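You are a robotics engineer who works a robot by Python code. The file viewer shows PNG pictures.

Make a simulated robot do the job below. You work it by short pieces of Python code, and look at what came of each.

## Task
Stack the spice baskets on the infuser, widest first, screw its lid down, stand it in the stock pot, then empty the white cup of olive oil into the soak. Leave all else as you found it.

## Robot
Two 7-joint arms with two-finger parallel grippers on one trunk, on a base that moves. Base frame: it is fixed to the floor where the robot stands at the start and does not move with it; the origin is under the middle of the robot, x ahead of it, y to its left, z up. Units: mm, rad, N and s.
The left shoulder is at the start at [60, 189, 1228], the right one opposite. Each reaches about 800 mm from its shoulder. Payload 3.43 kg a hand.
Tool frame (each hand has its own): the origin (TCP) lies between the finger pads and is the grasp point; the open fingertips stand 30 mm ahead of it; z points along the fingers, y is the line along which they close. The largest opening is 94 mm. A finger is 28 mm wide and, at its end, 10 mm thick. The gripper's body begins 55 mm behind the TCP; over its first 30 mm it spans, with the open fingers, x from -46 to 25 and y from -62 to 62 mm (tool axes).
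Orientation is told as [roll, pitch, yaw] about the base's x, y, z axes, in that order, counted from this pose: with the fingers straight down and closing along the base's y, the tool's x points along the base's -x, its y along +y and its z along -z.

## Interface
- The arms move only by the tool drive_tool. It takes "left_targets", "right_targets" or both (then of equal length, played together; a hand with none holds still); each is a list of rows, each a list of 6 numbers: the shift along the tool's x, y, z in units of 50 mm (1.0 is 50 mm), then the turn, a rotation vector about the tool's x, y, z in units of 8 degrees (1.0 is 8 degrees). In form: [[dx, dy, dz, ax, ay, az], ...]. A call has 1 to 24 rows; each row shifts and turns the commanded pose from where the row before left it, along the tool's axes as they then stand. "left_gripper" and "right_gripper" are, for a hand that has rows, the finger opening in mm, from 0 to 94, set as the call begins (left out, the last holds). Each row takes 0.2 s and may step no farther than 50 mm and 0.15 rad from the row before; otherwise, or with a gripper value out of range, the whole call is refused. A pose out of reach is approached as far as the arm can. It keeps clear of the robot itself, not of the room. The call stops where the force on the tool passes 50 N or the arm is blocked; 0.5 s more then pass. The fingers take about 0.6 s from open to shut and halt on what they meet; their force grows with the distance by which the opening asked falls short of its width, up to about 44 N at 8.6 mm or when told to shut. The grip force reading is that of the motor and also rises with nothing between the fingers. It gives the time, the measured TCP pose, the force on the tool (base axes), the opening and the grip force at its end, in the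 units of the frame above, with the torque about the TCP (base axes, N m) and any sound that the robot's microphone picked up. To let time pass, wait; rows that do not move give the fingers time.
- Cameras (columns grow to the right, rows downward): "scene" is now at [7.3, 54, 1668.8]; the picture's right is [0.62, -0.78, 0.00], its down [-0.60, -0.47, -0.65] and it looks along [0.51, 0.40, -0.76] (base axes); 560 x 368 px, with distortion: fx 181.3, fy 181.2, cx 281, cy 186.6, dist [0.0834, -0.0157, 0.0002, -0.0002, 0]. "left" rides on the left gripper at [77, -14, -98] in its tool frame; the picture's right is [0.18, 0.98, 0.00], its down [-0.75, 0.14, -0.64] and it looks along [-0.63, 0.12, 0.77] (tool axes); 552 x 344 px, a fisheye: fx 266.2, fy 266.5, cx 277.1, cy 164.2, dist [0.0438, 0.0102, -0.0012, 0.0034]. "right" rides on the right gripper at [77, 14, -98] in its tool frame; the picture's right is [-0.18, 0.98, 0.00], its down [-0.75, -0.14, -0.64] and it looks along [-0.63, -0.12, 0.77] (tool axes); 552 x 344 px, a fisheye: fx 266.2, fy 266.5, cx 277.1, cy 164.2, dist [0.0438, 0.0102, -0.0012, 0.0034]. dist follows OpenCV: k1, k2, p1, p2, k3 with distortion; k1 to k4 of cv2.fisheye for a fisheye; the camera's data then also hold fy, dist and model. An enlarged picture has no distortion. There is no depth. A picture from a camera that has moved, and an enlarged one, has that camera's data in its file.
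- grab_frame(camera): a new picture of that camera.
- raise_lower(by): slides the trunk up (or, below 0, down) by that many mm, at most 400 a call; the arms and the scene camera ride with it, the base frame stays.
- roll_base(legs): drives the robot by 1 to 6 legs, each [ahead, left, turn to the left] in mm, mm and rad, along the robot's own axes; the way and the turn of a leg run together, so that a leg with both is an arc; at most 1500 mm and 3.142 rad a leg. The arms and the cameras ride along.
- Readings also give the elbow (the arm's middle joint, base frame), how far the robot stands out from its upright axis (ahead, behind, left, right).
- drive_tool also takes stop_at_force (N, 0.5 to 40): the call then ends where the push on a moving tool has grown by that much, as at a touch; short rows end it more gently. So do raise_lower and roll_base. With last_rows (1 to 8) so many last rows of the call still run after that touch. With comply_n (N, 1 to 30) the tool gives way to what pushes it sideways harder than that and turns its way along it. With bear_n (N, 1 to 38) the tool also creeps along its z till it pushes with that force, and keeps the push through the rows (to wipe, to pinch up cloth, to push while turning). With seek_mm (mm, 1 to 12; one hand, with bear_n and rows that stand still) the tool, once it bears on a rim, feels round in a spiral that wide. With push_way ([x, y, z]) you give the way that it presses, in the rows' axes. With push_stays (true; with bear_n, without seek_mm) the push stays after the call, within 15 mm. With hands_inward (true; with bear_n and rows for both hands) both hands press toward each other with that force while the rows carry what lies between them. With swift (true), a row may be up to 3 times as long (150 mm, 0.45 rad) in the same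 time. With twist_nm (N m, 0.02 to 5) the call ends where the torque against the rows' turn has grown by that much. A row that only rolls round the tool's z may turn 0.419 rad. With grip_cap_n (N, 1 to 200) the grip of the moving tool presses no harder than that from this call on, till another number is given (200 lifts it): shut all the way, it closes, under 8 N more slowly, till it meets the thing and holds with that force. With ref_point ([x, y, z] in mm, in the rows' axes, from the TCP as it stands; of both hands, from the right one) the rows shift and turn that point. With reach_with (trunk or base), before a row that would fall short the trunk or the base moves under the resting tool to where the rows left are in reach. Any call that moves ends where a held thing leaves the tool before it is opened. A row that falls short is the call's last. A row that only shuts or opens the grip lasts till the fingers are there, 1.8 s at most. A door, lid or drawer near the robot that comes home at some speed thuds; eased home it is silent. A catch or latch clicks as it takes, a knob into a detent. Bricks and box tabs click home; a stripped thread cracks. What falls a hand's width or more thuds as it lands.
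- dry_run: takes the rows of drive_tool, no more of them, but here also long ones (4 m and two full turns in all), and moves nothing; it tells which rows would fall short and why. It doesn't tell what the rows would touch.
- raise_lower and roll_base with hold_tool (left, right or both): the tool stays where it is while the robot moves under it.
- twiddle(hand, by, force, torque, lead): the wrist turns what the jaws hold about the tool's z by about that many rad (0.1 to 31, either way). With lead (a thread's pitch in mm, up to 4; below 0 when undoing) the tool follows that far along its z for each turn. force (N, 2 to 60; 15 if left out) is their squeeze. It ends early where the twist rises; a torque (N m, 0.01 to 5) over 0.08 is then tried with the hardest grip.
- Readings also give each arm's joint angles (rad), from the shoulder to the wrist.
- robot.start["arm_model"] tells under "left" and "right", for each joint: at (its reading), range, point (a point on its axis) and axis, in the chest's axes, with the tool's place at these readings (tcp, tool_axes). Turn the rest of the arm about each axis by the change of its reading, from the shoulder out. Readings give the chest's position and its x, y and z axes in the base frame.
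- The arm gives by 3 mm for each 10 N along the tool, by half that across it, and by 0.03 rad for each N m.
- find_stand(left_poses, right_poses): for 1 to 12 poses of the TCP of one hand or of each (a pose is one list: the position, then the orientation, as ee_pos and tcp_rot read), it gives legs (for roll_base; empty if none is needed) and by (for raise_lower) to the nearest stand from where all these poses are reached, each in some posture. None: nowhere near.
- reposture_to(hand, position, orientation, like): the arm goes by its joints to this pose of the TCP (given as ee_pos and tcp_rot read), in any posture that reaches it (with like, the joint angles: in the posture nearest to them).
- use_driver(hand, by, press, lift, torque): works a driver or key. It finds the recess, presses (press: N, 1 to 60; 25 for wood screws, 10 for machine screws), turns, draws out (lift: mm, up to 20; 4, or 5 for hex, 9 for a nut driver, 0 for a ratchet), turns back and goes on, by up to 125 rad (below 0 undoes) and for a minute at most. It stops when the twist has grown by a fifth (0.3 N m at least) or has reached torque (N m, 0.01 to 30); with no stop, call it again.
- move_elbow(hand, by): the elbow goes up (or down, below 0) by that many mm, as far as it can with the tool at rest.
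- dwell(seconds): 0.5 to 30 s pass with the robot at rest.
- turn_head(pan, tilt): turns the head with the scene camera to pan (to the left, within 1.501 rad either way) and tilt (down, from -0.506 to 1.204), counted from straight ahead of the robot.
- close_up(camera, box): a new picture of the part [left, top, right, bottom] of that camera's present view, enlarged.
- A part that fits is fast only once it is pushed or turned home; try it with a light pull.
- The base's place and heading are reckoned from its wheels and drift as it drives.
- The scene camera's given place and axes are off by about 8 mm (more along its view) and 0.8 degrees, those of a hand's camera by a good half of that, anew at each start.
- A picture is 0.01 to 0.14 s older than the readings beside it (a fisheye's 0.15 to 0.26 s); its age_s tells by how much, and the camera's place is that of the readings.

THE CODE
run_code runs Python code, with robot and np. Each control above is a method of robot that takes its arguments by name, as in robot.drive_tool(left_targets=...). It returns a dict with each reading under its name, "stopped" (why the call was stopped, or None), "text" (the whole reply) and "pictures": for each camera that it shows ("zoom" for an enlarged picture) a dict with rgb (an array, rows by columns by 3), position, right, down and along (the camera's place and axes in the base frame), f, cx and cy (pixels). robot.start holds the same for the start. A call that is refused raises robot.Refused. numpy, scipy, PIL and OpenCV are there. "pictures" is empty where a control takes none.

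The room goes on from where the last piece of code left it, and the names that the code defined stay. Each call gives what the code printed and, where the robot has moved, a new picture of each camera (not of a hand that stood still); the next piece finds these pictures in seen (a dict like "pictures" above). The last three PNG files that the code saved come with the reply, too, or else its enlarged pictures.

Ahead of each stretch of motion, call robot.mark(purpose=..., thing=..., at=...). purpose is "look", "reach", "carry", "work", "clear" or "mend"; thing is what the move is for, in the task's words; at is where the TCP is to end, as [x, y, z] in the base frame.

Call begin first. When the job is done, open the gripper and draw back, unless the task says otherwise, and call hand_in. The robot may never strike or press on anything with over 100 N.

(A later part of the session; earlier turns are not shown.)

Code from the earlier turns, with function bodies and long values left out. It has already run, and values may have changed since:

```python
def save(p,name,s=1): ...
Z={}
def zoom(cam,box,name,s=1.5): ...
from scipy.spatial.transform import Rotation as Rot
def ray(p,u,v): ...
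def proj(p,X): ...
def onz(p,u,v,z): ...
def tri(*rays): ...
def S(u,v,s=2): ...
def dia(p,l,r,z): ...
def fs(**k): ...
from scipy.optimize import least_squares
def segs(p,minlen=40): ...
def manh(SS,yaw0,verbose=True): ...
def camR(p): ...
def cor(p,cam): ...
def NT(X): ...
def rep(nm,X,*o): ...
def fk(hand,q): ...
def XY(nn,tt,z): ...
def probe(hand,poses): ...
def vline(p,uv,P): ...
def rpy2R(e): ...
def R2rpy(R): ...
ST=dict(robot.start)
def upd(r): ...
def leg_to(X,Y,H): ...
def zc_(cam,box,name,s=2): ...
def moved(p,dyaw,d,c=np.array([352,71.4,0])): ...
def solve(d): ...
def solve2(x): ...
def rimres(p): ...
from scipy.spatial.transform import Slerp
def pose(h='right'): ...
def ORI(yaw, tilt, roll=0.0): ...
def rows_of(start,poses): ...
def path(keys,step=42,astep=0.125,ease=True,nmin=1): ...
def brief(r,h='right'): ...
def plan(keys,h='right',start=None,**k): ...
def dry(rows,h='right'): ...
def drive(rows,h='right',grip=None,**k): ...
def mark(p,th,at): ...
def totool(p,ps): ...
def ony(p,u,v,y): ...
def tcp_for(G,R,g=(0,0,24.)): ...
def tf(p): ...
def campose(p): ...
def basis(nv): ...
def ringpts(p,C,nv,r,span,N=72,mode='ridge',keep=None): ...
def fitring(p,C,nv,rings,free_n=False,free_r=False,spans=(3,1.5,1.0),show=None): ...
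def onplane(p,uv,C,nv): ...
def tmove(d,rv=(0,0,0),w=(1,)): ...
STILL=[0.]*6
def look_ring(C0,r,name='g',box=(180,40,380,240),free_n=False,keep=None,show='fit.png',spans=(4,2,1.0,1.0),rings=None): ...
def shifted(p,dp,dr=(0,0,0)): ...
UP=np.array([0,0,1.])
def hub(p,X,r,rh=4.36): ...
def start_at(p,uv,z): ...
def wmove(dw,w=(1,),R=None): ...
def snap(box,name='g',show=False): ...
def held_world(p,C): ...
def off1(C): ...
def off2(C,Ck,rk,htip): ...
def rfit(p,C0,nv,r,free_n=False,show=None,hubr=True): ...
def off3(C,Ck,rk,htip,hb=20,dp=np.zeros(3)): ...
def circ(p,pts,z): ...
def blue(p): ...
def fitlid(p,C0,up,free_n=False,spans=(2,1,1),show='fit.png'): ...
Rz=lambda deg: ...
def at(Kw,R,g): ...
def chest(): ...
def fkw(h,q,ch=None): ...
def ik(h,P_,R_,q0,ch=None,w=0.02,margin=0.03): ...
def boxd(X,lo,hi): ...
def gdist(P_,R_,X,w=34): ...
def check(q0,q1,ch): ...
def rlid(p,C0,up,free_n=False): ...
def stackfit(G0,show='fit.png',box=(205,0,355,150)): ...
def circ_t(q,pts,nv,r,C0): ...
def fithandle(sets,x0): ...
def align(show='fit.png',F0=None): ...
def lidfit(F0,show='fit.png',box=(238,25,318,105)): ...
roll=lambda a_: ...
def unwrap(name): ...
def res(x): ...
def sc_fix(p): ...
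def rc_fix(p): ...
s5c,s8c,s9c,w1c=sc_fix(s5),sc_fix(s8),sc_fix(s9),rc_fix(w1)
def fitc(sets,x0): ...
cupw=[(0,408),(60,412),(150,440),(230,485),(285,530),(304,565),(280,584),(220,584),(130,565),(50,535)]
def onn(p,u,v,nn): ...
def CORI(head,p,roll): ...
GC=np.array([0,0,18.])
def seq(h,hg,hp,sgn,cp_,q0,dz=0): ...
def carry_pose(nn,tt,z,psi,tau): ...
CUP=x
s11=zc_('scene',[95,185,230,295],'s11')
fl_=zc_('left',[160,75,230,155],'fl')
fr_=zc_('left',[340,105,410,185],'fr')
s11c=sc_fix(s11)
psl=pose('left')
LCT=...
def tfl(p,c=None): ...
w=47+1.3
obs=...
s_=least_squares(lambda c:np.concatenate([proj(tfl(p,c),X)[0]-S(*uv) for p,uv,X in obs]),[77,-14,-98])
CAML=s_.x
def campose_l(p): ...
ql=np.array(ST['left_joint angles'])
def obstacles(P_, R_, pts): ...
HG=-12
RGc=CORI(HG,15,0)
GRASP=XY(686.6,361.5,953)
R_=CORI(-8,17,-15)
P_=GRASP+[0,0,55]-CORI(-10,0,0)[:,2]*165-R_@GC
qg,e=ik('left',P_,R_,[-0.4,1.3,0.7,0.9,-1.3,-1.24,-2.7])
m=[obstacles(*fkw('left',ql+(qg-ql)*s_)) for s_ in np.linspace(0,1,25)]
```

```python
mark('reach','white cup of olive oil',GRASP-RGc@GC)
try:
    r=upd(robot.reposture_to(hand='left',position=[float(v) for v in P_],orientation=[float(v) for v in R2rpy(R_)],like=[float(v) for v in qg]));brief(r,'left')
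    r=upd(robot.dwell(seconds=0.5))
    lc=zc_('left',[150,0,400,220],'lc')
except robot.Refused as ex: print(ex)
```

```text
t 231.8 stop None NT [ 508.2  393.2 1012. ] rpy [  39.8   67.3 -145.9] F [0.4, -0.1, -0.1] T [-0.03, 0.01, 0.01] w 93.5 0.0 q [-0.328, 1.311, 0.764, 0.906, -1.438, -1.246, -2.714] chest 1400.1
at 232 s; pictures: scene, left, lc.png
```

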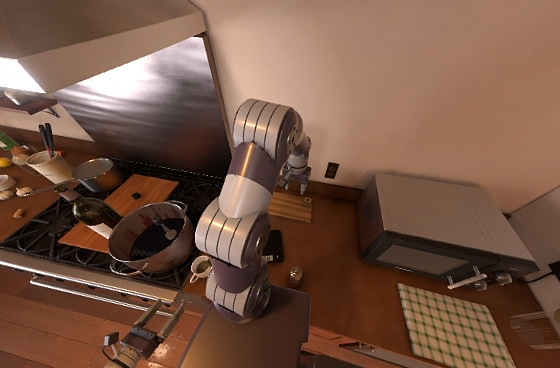

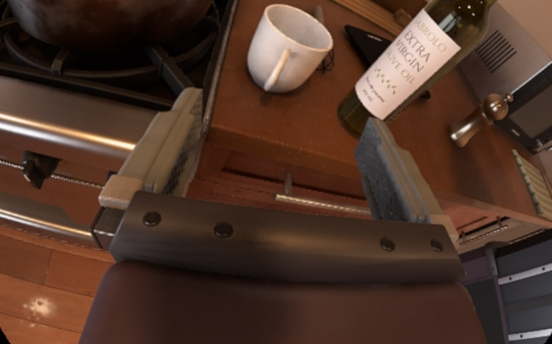

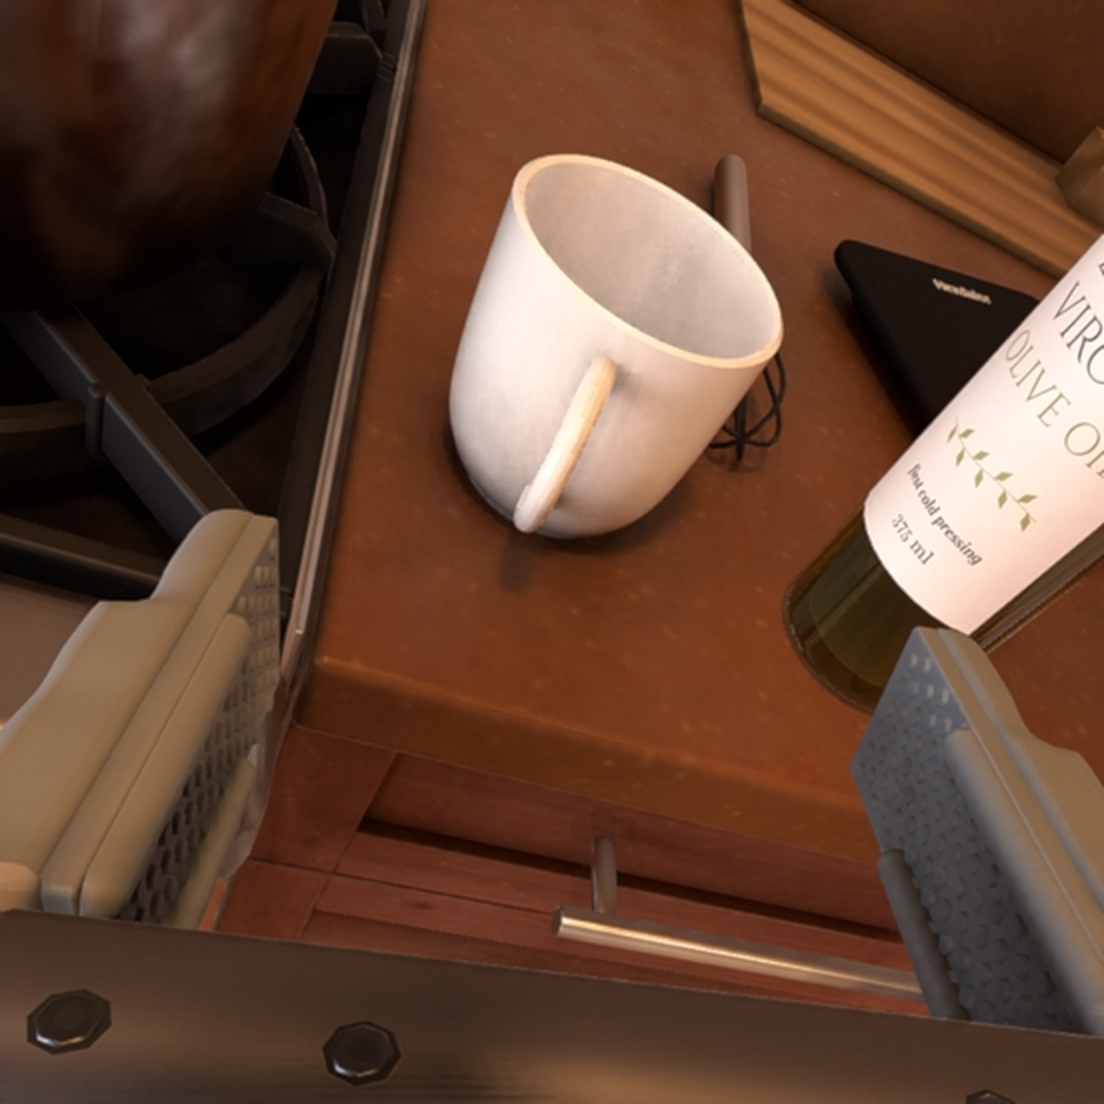

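```python
def lc_fix(p): return shifted(p,campose_l(p)[1]@(CAML-[77,-14,-98]))
lcc=lc_fix(lc)
cupl=[(512,195),(523,168),(555,154),(600,158),(660,182),(720,224),(765,280),(783,330),(773,357),(735,368),(680,361),(620,330),(560,278),(525,230)]
pcc=rc_fix(Z['cuptop'])
cupt=[(253,635),(268,545),(320,478),(400,433),(490,421),(600,437),(700,480),(800,565),(865,670),(888,790),(865,895),(800,963),(700,995),(590,993),(470,955),(360,875),(285,765)]
x,e=fitc([(lcc,cupl),(pcc,cupt),(w1c,cupw)],CUP);print('joint',NT(x[:3]),x[3],e)
for z in (990,994,998): c_,r_,e=circ(lcc,cupl,z);c2,r2,e2=circ(pcc,cupt,z);print(z,NT(c_),round(r_,1),round(e,1),'right cam',NT(c2),round(r2,1),round(e2,1))
CW=x[:3].copy()
c_,r_,e=circ(lcc,cupl,CW[2]);CW=c_;print('use',NT(CW),r_)
# silhouette -> radius at height
for uv in [(500,222),(480,275),(462,335),(451,390),(455,440),(480,490),(755,382),(725,425),(695,465),(660,503),(620,530)]:
    o,dd=ray(lcc,*S(*uv));X,e=tri((o,dd),(CW,UP));print(round(X[2]),round(2*e[0],1),end=' | ')
print();print('handle',NT(onz(lcc,*S(524,520),950)),NT(onz(lcc,*S(524,520),960)),'counter corner',NT(onz(lcc,*S(318,660),912)))
```

```text
joint [684.7 362.2 990.8] 39.30148226107216 2.777701403081167
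990 [685.1 362.7 990. ] 39.3 1.3 right cam [686.4 361.  990. ] 39.4 0.6
994 [676.6 365.4 994. ] 38.0 1.2 right cam [686.2 363.  994. ] 39.0 0.6
998 [668.1 368.1 998. ] 36.6 1.2 right cam [686.  365.1 998. ] 38.6 0.6
use [683.5 363.2 990.8] 39.03955227939739
980 38.6 | 965 38.4 | 947 37.2 | 929 34.4 | 913 27.8 | 900 14.6 | 981 38.6 | 966 38.6 | 951 38.0 | 933 36.0 | 916 30.4 | 
handle [621.4 381.3 950. ] [609.6 385.1 960. ] counter corner [592.6 420.1 912. ]
at 232 s; pictures: none, as the robot has not moved
```

```python
GC=np.array([0,0,17.]);GRASP=XY(685.3,362.3,953);fw=CORI(HG,0,0)[:,2]
keys=[at(GRASP-fw*110+[0,0,24],CORI(-11,15.5,-4),GC),at(GRASP-fw*62+[0,0,6],RGc,GC)]
rows=plan(keys,h='left',step=26,astep=0.09)+[STILL]*3;dry(rows,'left')
r=drive(rows,'left',grip=94)
lc2=zc_('left',[160,0,410,220],'lc2')
```

```text
9 rows: every row is in reach
t 234.8 stop None NT [604.6 376.8 965.7] rpy [  0.3  74.8 168.5] F [-0.2, -0.2, 0.1] T [0.02, -0.01, 0.01] w 93.5 0.2 q [-0.567, 1.688, 0.536, 0.546, -1.335, -1.196, -2.766] chest 1400.1
    ["left joints allow a turn about the tool's z of: [0.349, -5.76]"]
at 235 s; pictures: scene, left, lc2.png
```

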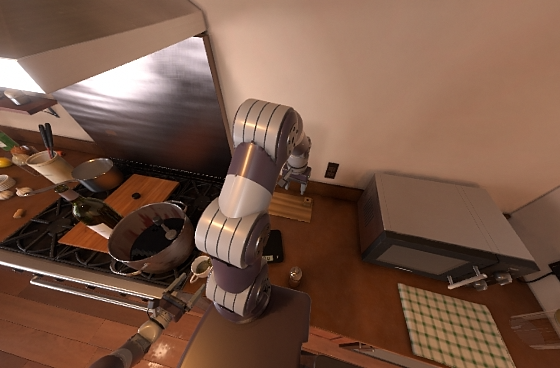

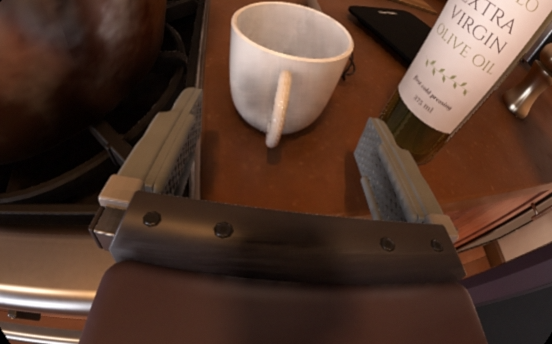

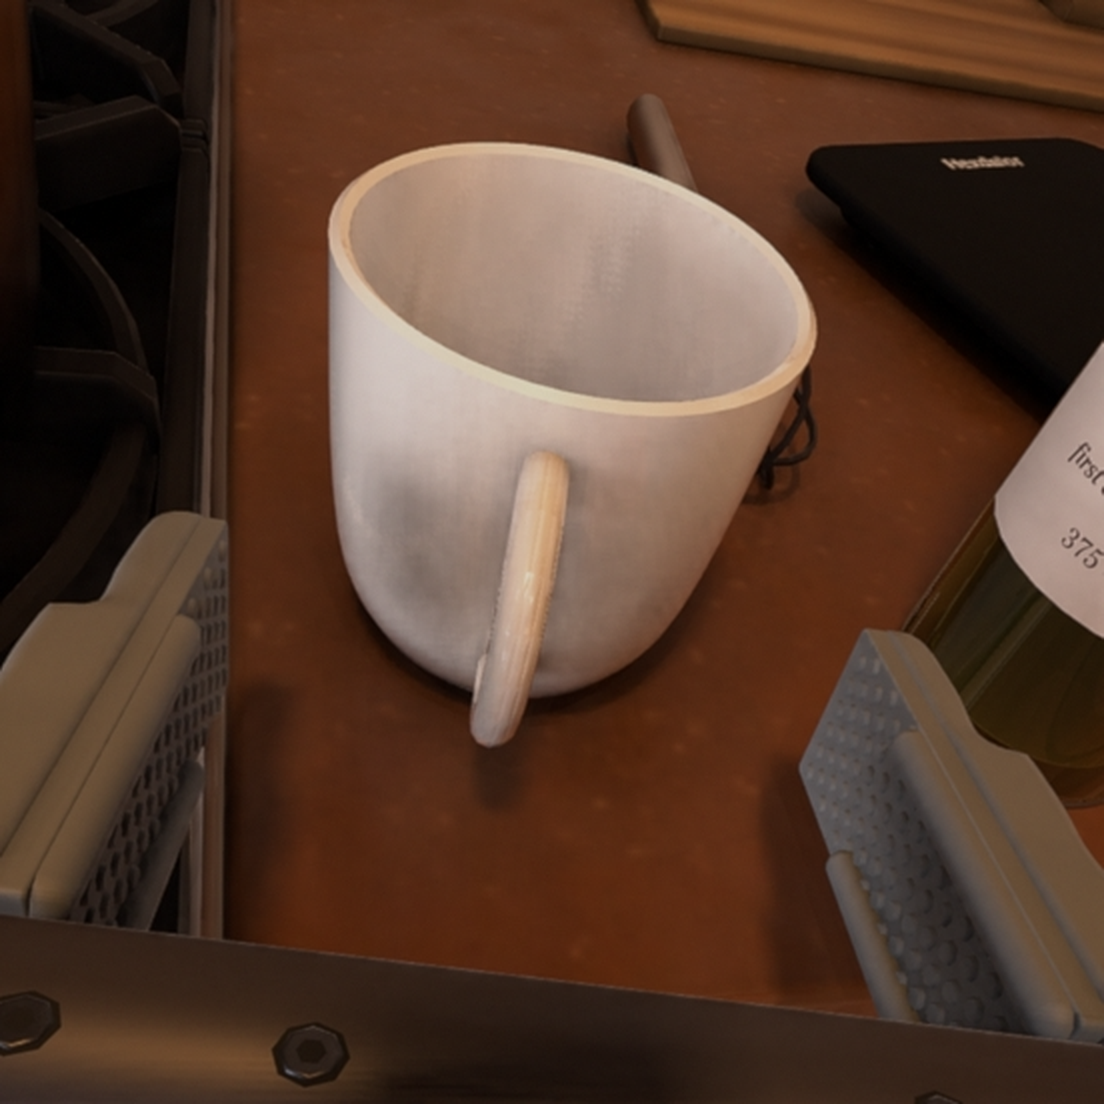

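```python
Pc,Rc=campose_l(lc2);upl=Rc.T@UP
cup2=[(328,235),(340,195),(385,162),(450,144),(520,143),(600,157),(680,186),(750,225),(800,280),(817,330),(800,375),(750,403),(670,417),(590,411),(500,386),(420,347),(360,300)]
RIM,e=circ_t(tfl(lc2),cup2,upl,39.3,Rc.T@(CW-Pc));print(RIM,e,NT(Pc+Rc@RIM),np.round(upl,3))
d=RIM-37*upl-GC;print(d)
r=drive(tmove(d,w=(2,3,3,2,1))+[STILL]*2,'left',stop_at_force=6)
lc3=zc_('left',[150,0,420,230],'lc3')
```

```text
[47.6 -2.2 70.6] 0.6915647155646738 [685.2 364.1 991. ] [ 1.   0.  -0.3]
[11.9 -2.2 63.4]
t 237.9 stop None NT [669.7 367.2 959. ] rpy [ -0.1  75.1 168. ] F [-0.2, 0.9, -0.1] T [0.0, -0.02, 0.0] w 93.5 0.1 q [-0.705, 1.881, 0.333, 0.405, -1.267, -1.105, -2.627] chest 1400.5
    ["left joints allow a turn about the tool's z of: [0.0, -0.698]"]
at 238 s; pictures: scene, left, lc3.png
```

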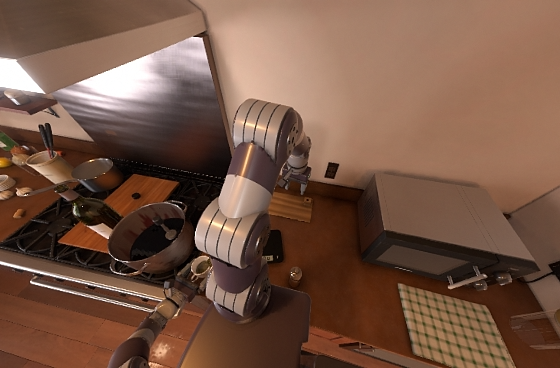

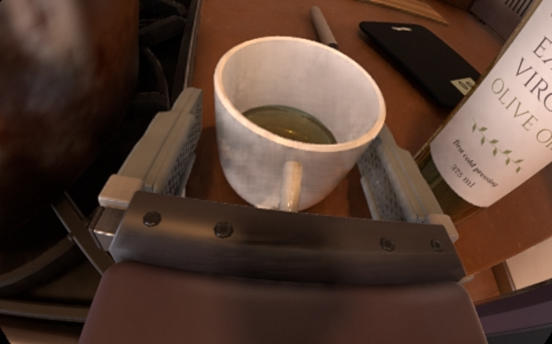

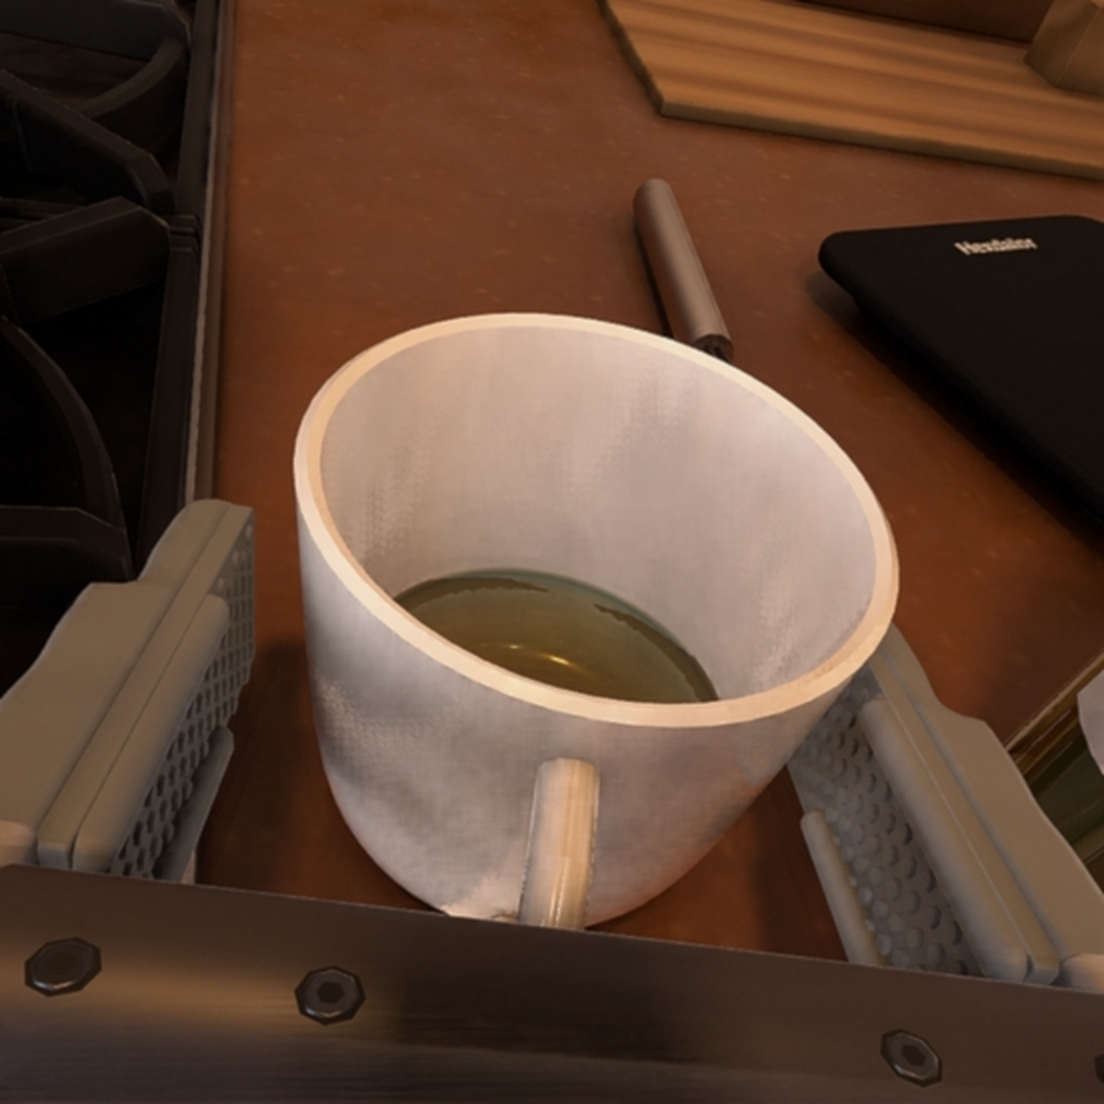

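```python
print(pose('left'))
print(GC,upl,fw,HG)
```

```text
(array([596.2, 477.4, 959. ]), array([[ 0.3, -0. ,  1. ],
       [-0. , -1. , -0. ],
       [ 1. , -0. , -0.3]]))
[ 0.  0. 17.] [ 1.   0.  -0.3] [ 1. -0. -0.] -12
at 238 s; pictures: none, as the robot has not moved
```

```python
np.set_printoptions(precision=2,suppress=True)
pts=[(294,465),(320,390),(400,333),(520,313),(640,333),(760,385),(850,465),(898,570),(870,660),(790,712),(680,727),(560,712),(440,658),(345,575)]
lc3=Z['lc3']
print(circ_t(tfl(lc3),pts,upl,39.3,GC+37*upl), GC+38*upl)
z=zc_('left',[0,0,552,344],'lfull',2)
z=zc_('scene',[95,185,230,295],'sc_pot',2)
```

```text
(array([34.79,  1.5 , 10.15]), np.float64(0.5453328393661039)) [36.63  0.07  6.89]
at 238 s; pictures: lfull.png, sc_pot.png
```

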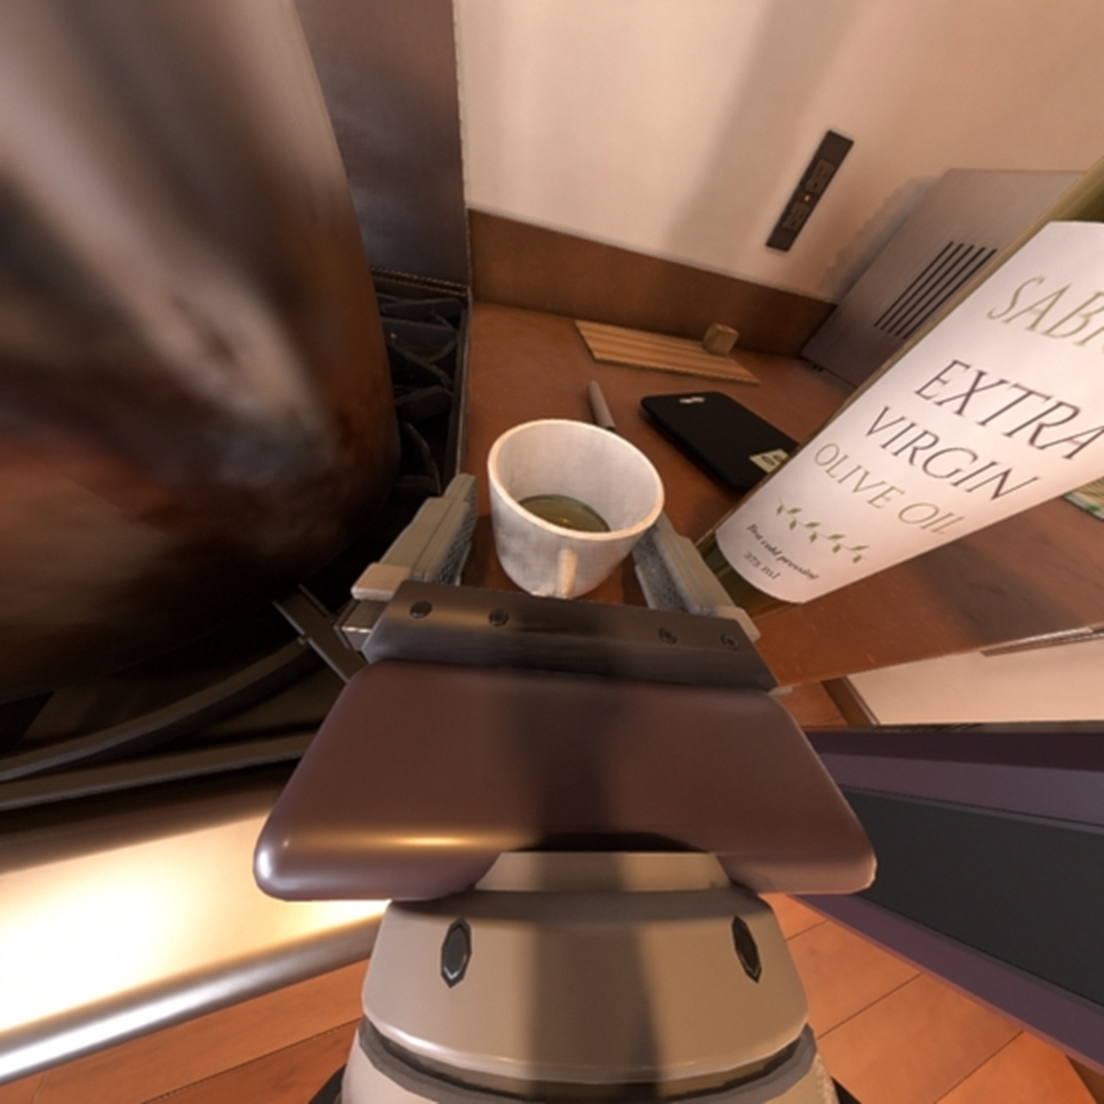

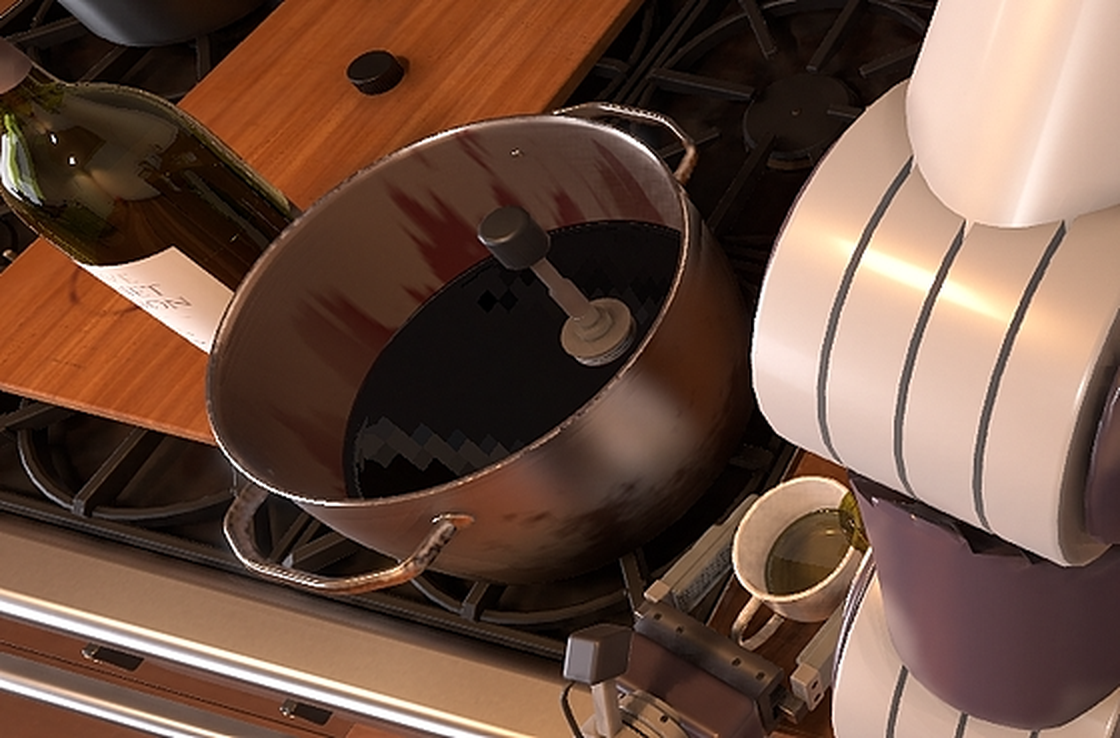

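```python
p0,R0c=pose('left')
mark('reach','white cup of olive oil',p0)
r=drive([STILL]*3,'left',grip=0,grip_cap_n=25)
PC0,RC0=pose('left')
z=zc_('left',[150,0,420,230],'lc4',2)
```

```text
t 239.8 stop None NT [670.12 367.13 959.4 ] rpy [  0.3  74.9 168.4] F [-0.5, -0.3, -0.4] T [-0.01, -0.01, -0.03] w 73.7 22.1 q [-0.705, 1.878, 0.333, 0.407, -1.271, -1.103, -2.623] chest 1400.5
    ["left joints allow a turn about the tool's z of: [0.0, -0.698]"]
at 240 s; pictures: scene, left, lc4.png
```

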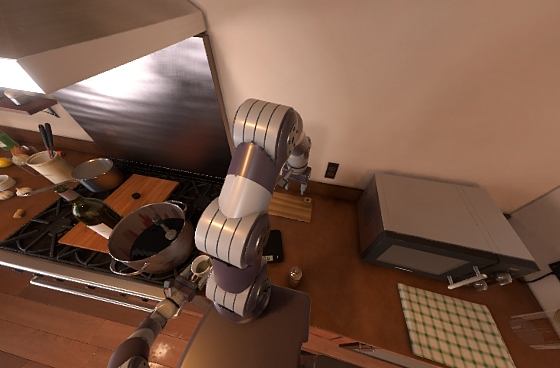

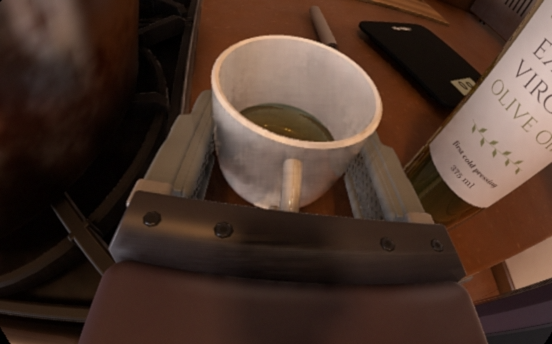

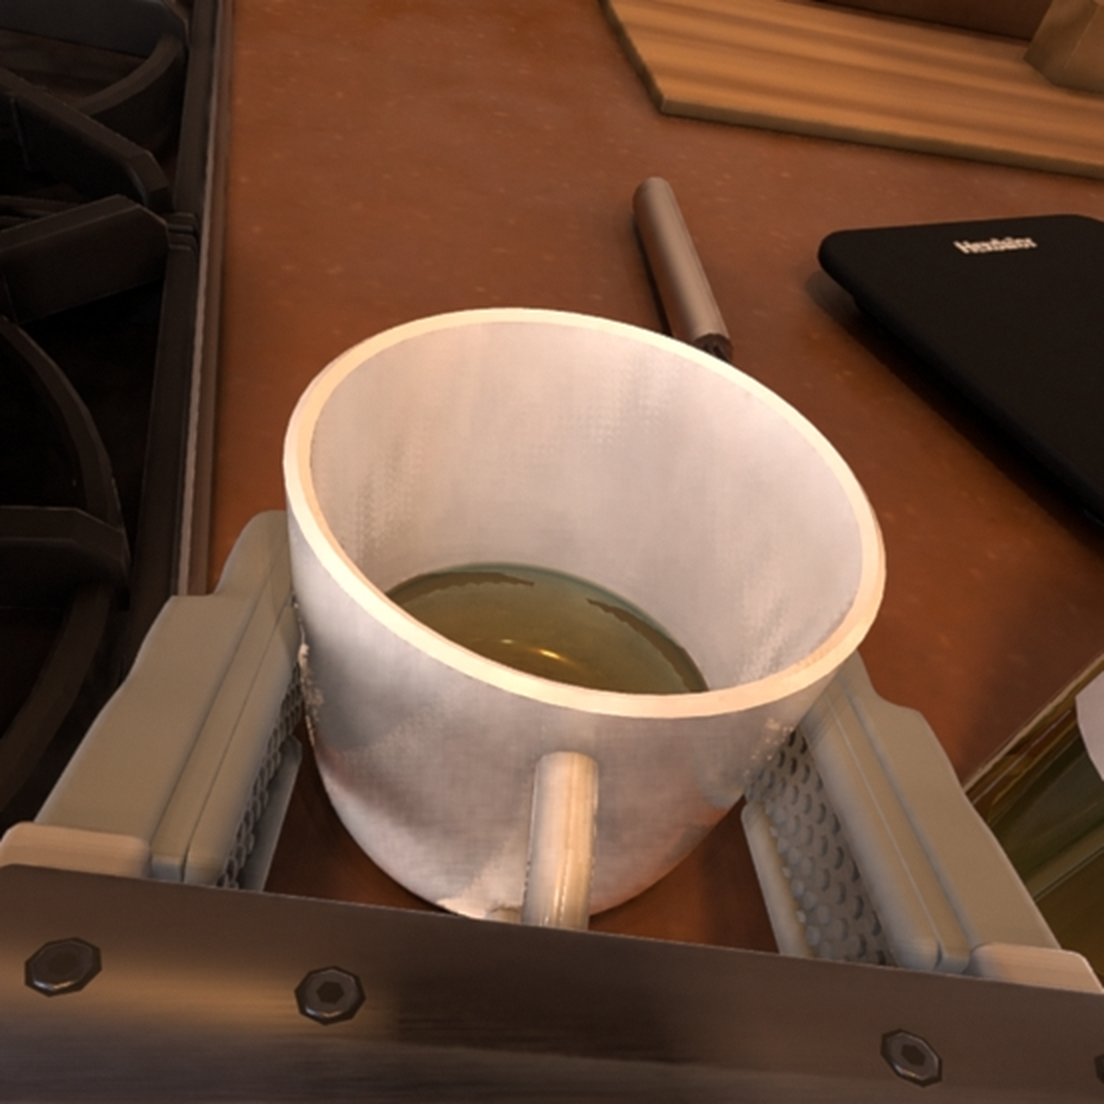

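```python
GC=np.array([0,0,19.5]);UPL=np.array([np.cos(np.radians(15)),0,-np.sin(np.radians(15))])
G0=PC0+RC0@GC;print('grasp pt',NT(G0))
RIMC=GC+36.5*UPL
# which tool-y side goes down under negative roll
print((CORI(25,15,-90)@np.array([0,1,0])), CORI(25,15,-90)@UPL)
g0=NT(G0)
RC1=CORI(25,15,0)
keys=[at(XY(g0[0],g0[1],1010),RC0,GC),at(XY(g0[0]-2,g0[1]+3,1120),CORI(-10,15,0),GC),at(XY(684,395,1195),CORI(-3,15,0),GC),at(XY(700,470,1208),CORI(13,15,0),GC),at(XY(722,548,1203),RC1,GC)]
poses=path([pose('left')]+keys,step=22,astep=0.07)
rowsUp=rows_of(pose('left'),poses);print(len(rowsUp))
q=np.array(ST['left_joint angles'])
for P,R in poses:
    res=ik('left',P,R,q);q=np.array(res[0]);print(NT(P+R@GC),res)
dry(rowsUp[:24],'left')
```

```text
grasp pt [688.53 363.22 954.32]
[0.21 0.15 0.97] [-0.76  0.65  0.07]
20
[688.53 363.22 965.18] (array([-0.71,  1.8 ,  0.39,  0.45, -1.26, -1.11, -2.65]), np.float64(9.188970439386371e-05))
[688.53 363.22 986.91] (array([-0.71,  1.65,  0.49,  0.54, -1.24, -1.12, -2.69]), np.float64(0.00013176450603852156))
[ 688.53  363.22 1008.63] (array([-0.71,  1.53,  0.56,  0.62, -1.23, -1.13, -2.72]), np.float64(9.280687594742648e-05))
[ 688.46  363.42 1030.37] (array([-0.71,  1.41,  0.62,  0.69, -1.21, -1.14, -2.74]), np.float64(7.726939262007291e-05))
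[ 688.2   363.82 1052.1 ] (array([-0.71,  1.31,  0.67,  0.76, -1.2 , -1.14, -2.76]), np.float64(6.279473641390138e-05))
[ 687.78  364.39 1073.82] (array([-0.71,  1.21,  0.71,  0.83, -1.19, -1.14, -2.77]), np.float64(5.2508104225617706e-05))
[ 687.24  365.15 1095.54] (array([-0.71,  1.12,  0.74,  0.89, -1.18, -1.14, -2.77]), np.float64(4.492464093301668e-05))
[ 686.61  366.09 1117.25] (array([-0.71,  1.03,  0.77,  0.95, -1.17, -1.14, -2.77]), np.float64(3.905986203347624e-05))
[ 685.7   369.08 1138.79] (array([-0.71,  0.94,  0.79,  1.01, -1.15, -1.13, -2.77]), np.float64(4.505091726498923e-05))
[ 684.47  374.87 1159.82] (array([-0.7 ,  0.87,  0.81,  1.07, -1.13, -1.11, -2.77]), np.float64(3.434229215328308e-05))
[ 683.49  383.22 1180.05] (array([-0.7 ,  0.8 ,  0.81,  1.11, -1.11, -1.1 , -2.75]), np.float64(2.6677847702370896e-05))
[ 684.25  396.53 1195.74] (array([-0.69,  0.76,  0.81,  1.13, -1.08, -1.07, -2.74]), np.float64(2.0674704958713948e-05))
[ 687.07  411.29 1200.79] (array([-0.7 ,  0.74,  0.81,  1.13, -1.01, -1.03, -2.74]), np.float64(2.9804211753422354e-05))
[ 691.09  430.2  1204.72] (array([-0.7 ,  0.75,  0.8 ,  1.11, -0.95, -0.99, -2.74]), np.float64(2.211486285861559e-05))
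[ 695.74  451.11 1207.22] (array([-0.7 ,  0.77,  0.78,  1.08, -0.89, -0.95, -2.74]), np.float64(2.141467455793052e-05))
[ 700.49  472.1  1208.  ] (array([-0.71,  0.8 ,  0.76,  1.04, -0.82, -0.9 , -2.74]), np.float64(2.4463710243169652e-05))
[ 706.11  494.13 1207.67] (array([-0.71,  0.84,  0.73,  0.99, -0.77, -0.85, -2.73]), np.float64(2.5315949300431873e-05))
[ 712.29  515.86 1206.57] (array([-0.71,  0.9 ,  0.68,  0.93, -0.72, -0.79, -2.73]), np.float64(2.9626628772441967e-05))
[ 718.74  537.35 1204.47] (array([-0.72,  0.96,  0.64,  0.87, -0.68, -0.73, -2.72]), np.float64(3.575401484650539e-05))
[ 722.  548. 1203.] (array([-0.72,  1.  ,  0.61,  0.83, -0.66, -0.7 , -2.72]), np.float64(2.0573107940739257e-05))
20 rows: every row is in reach
at 240 s; pictures: scene
```

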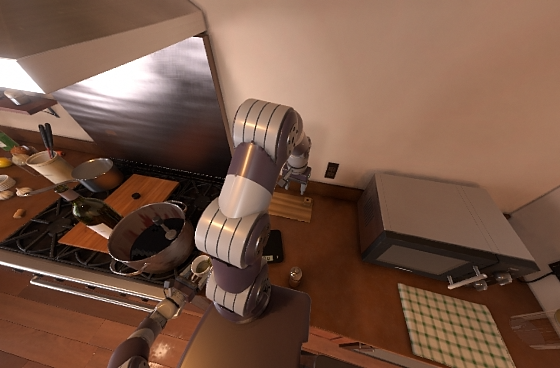

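```python
mark('carry','white cup of olive oil',poses[-1][0])
r=drive(rowsUp+[STILL]*2,'left')
z=zc_('scene',[95,165,230,275],'sc_pot2',2)
z=zc_('left',[60,0,492,300],'lc5',2)
```

```text
t 244.4 stop None NT [ 704.    538.86 1209.6 ] rpy [  -0.7   75.2 -155.7] F [0.1, -1.1, -2.6] T [-0.03, 0.02, 0.03] w 73.7 21.3 q [-0.723, 0.979, 0.663, 0.791, -0.66, -0.696, -2.719] chest 1402.2
    ["left joints allow a turn about the tool's z of: [0.349, -5.76]"]
at 244 s; pictures: scene, left, sc_pot2.png, lc5.png
```

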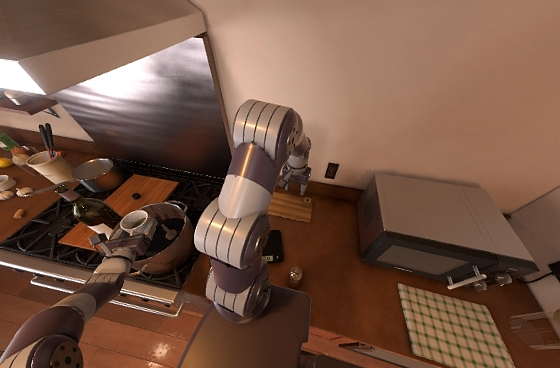

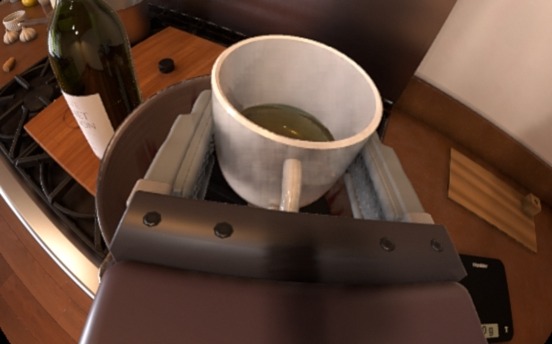

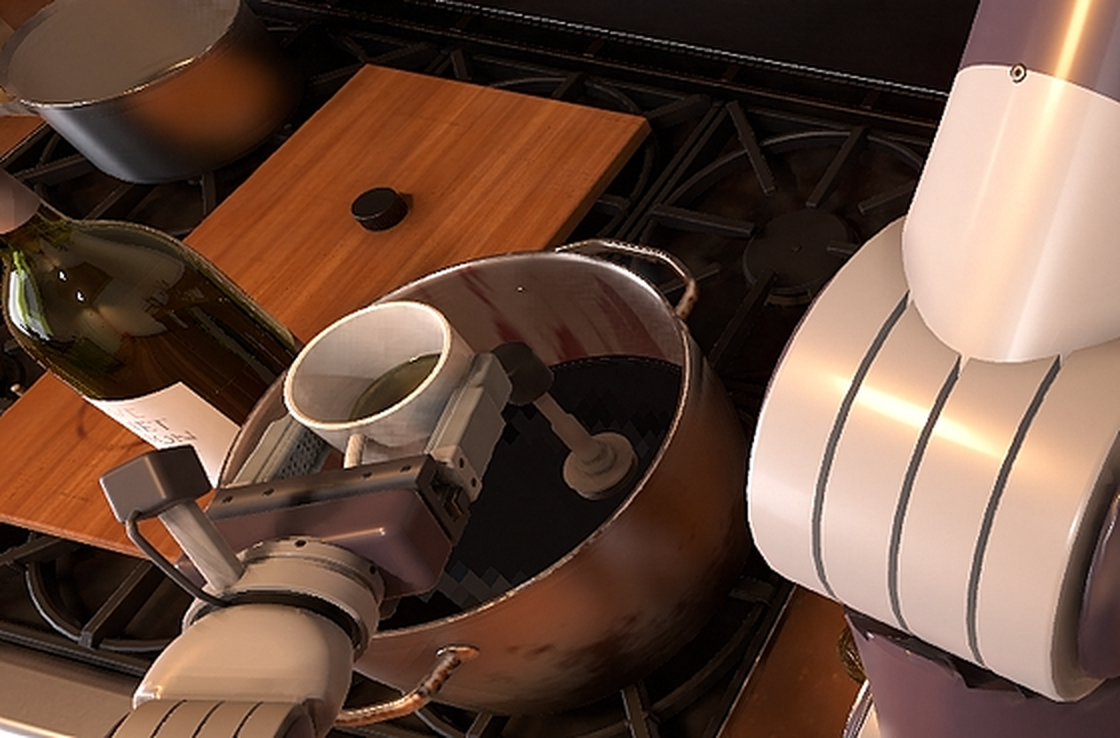

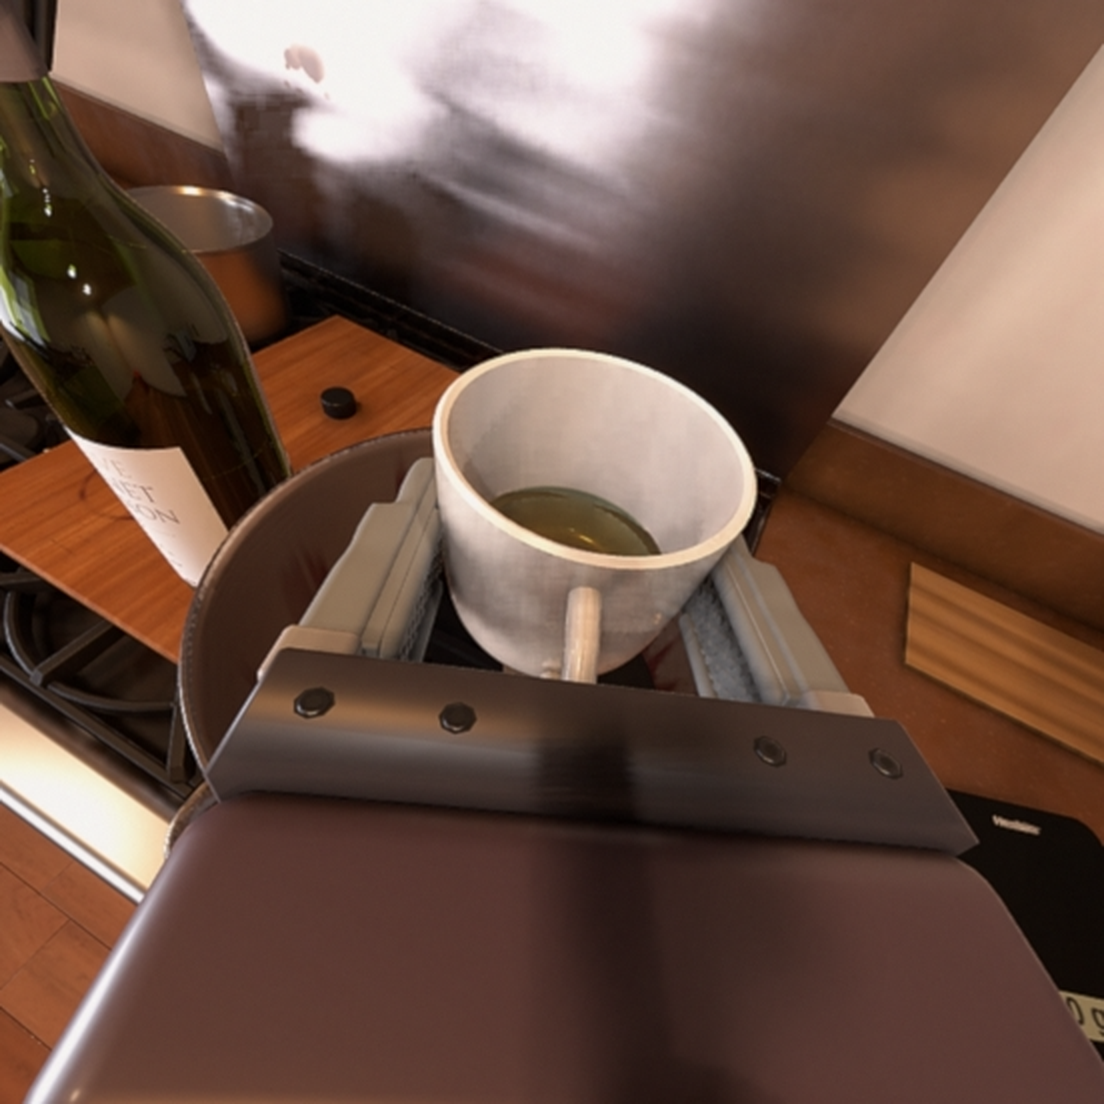

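```python
lc5=Z['lc5']
rimpts=[(430,428),(370,438),(300,468),(240,520),(200,585),(180,660),(180,720),(200,780)]
X=np.array([NT(onz(lc5,*S(*u),1114)) for u in rimpts]);print(X, np.hypot(X[:,0]-747,X[:,1]-578))
def lip_of(R):
    d=R.T@np.array([0,0,-1.]);d=d-UPL*(d@UPL);return RIMC+39.3*d/np.linalg.norm(d)
def pourpose(ph,gz=1198):
    R=CORI(25,15-4*ph/138,-ph);L=R@lip_of(R);G=R@GC
    lw=XY(706,593,0);P=lw-L;P[2]=gz-G[2];return P,R
hw={'cam':[(x,y,z) for x in (55,98) for y in (-36,8) for z in (-120,-80)],'body':[(x,y,z) for x in (-46,25) for y in(-62,62) for z in(-55,-85)],'fing':[(x,y,z) for x in(-14,14) for y in(-58,58) for z in(30,-40)]}
q=np.array(ST['left_joint angles'])
for ph in [40,55,70,85,100,115,138]:
    P,R=pourpose(ph);q,e=ik('left',P,R,q)
    low={k:NT(min((P+R@np.array(v) for v in vs),key=lambda w:w[2])).round() for k,vs in hw.items()}
    print(ph,'tilt',round(np.degrees(np.arccos((R@UPL)[2]))),'G',NT(P+R@GC).round(),'lip',NT(P+R@lip_of(R)).round(),low,q,round(e,2))
```

```text
[[ 836.8   680.5  1114.  ]
 [ 806.36  701.04 1114.  ]
 [ 763.39  712.01 1114.  ]
 [ 719.17  706.54 1114.  ]
 [ 682.69  690.03 1114.  ]
 [ 653.64  666.93 1114.  ]
 [ 636.84  646.84 1114.  ]
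 [ 625.27  623.73 1114.  ]] [136.27 136.61 135.01 131.52 129.18 128.93 129.9  130.03]
40 tilt 39 G [ 734.  548. 1198.] lip [ 706.  593. 1202.] {'cam': array([ 624.,  566., 1240.]), 'body': array([ 645.,  526., 1143.]), 'fing': array([ 718.,  579., 1149.])} [-0.73  1.07  0.55  0.82 -0.63 -0.71 -2.04] 0.0
55 tilt 53 G [ 735.  549. 1198.] lip [ 706.  593. 1188.] {'cam': array([ 620.,  568., 1223.]), 'body': array([ 654.,  509., 1140.]), 'fing': array([ 724.,  568., 1142.])} [-0.73  1.09  0.51  0.83 -0.62 -0.72 -1.78] 0.0
70 tilt 68 G [ 735.  554. 1198.] lip [ 706.  593. 1176.] {'cam': array([ 617.,  569., 1206.]), 'body': array([ 663.,  496., 1143.]), 'fing': array([ 729.,  558., 1138.])} [-0.73  1.12  0.47  0.85 -0.63 -0.73 -1.52] 0.0
85 tilt 82 G [ 732.  561. 1198.] lip [ 706.  593. 1164.] {'cam': array([ 613.,  569., 1189.]), 'body': array([ 670.,  487., 1150.]), 'fing': array([ 733.,  551., 1138.])} [-0.71  1.15  0.43  0.86 -0.65 -0.74 -1.25] 0.0
100 tilt 96 G [ 727.  569. 1198.] lip [ 706.  593. 1155.] {'cam': array([ 591.,  605., 1168.]), 'body': array([ 643.,  545., 1150.]), 'fing': array([ 724.,  572., 1138.])} [-0.69  1.18  0.39  0.86 -0.67 -0.75 -0.97] 0.0
115 tilt 110 G [ 721.  579. 1198.] lip [ 706.  593. 1148.] {'cam': array([ 588.,  598., 1146.]), 'body': array([ 644.,  539., 1148.]), 'fing': array([ 724.,  567., 1139.])} [-0.67  1.21  0.34  0.87 -0.7  -0.76 -0.69] 0.0
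138 tilt 131 G [ 708.  592. 1198.] lip [ 706.  593. 1144.] {'cam': array([ 586.,  578., 1122.]), 'body': array([ 643.,  530., 1153.]), 'fing': array([ 723.,  562., 1148.])} [-0.64  1.25  0.29  0.89 -0.73 -0.79 -0.27] 0.0
at 244 s; pictures: none, as the robot has not moved
```

```python
gzf=lambda ph:np.interp(ph,[40,90,133],[1201,1203,1216])
P_s,R_s=pose('left');P40,R40=pourpose(42,gzf(42))
seg0=[]
sl=Slerp([0,1],Rot.from_matrix(np.array([R_s,R40])))
for a in [0.08,0.24,0.40,0.56,0.72,0.87,1.0]:
    R=sl(a).as_matrix();G=(P_s+R_s@GC)*(1-a)+(P40+R40@GC)*a;seg0.append((G-R@GC,R))
phs=list(np.linspace(46,98,17))+[102,107,112,117,122,127,131,133]
pp=seg0+[pourpose(ph,gzf(ph)) for ph in phs]
rowsP=rows_of((P_s,R_s),pp);print(len(rowsP),np.abs(np.array(rowsP)).max(0))
dry(rows_of((P_s,R_s),pp[3::4]),'left')
txt=robot.dry_run(left_targets=rows_of((P_s,R_s),pp[3::4]))['text']
if 'every row is in reach' in txt:
    mark('work','pour the olive oil into the soak',pp[-1][0])
    r=drive(rowsP+[STILL]*14,'left')
    z=zc_('scene',[95,165,230,275],'sc_pot3',2)
    z=zc_('left',[130,0,440,240],'lc6',2)
```

```text
32 [0.07 0.06 0.04 0.02 0.02 0.84]
8 rows: every row is in reach
t 254.6 stop None NT [ 693.9   580.84 1219.3 ] rpy [ 74.8 -42.1 -54.9] F [0.4, -0.6, -1.5] T [0.0, 0.03, -0.02] w 73.5 25.8 q [-0.646, 1.185, 0.309, 0.922, -0.737, -0.773, -0.347] chest 1402.2
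    ["left joints allow a turn about the tool's z of: [2.967, -3.316]"]
at 255 s; pictures: scene, left, sc_pot3.png, lc6.png
```

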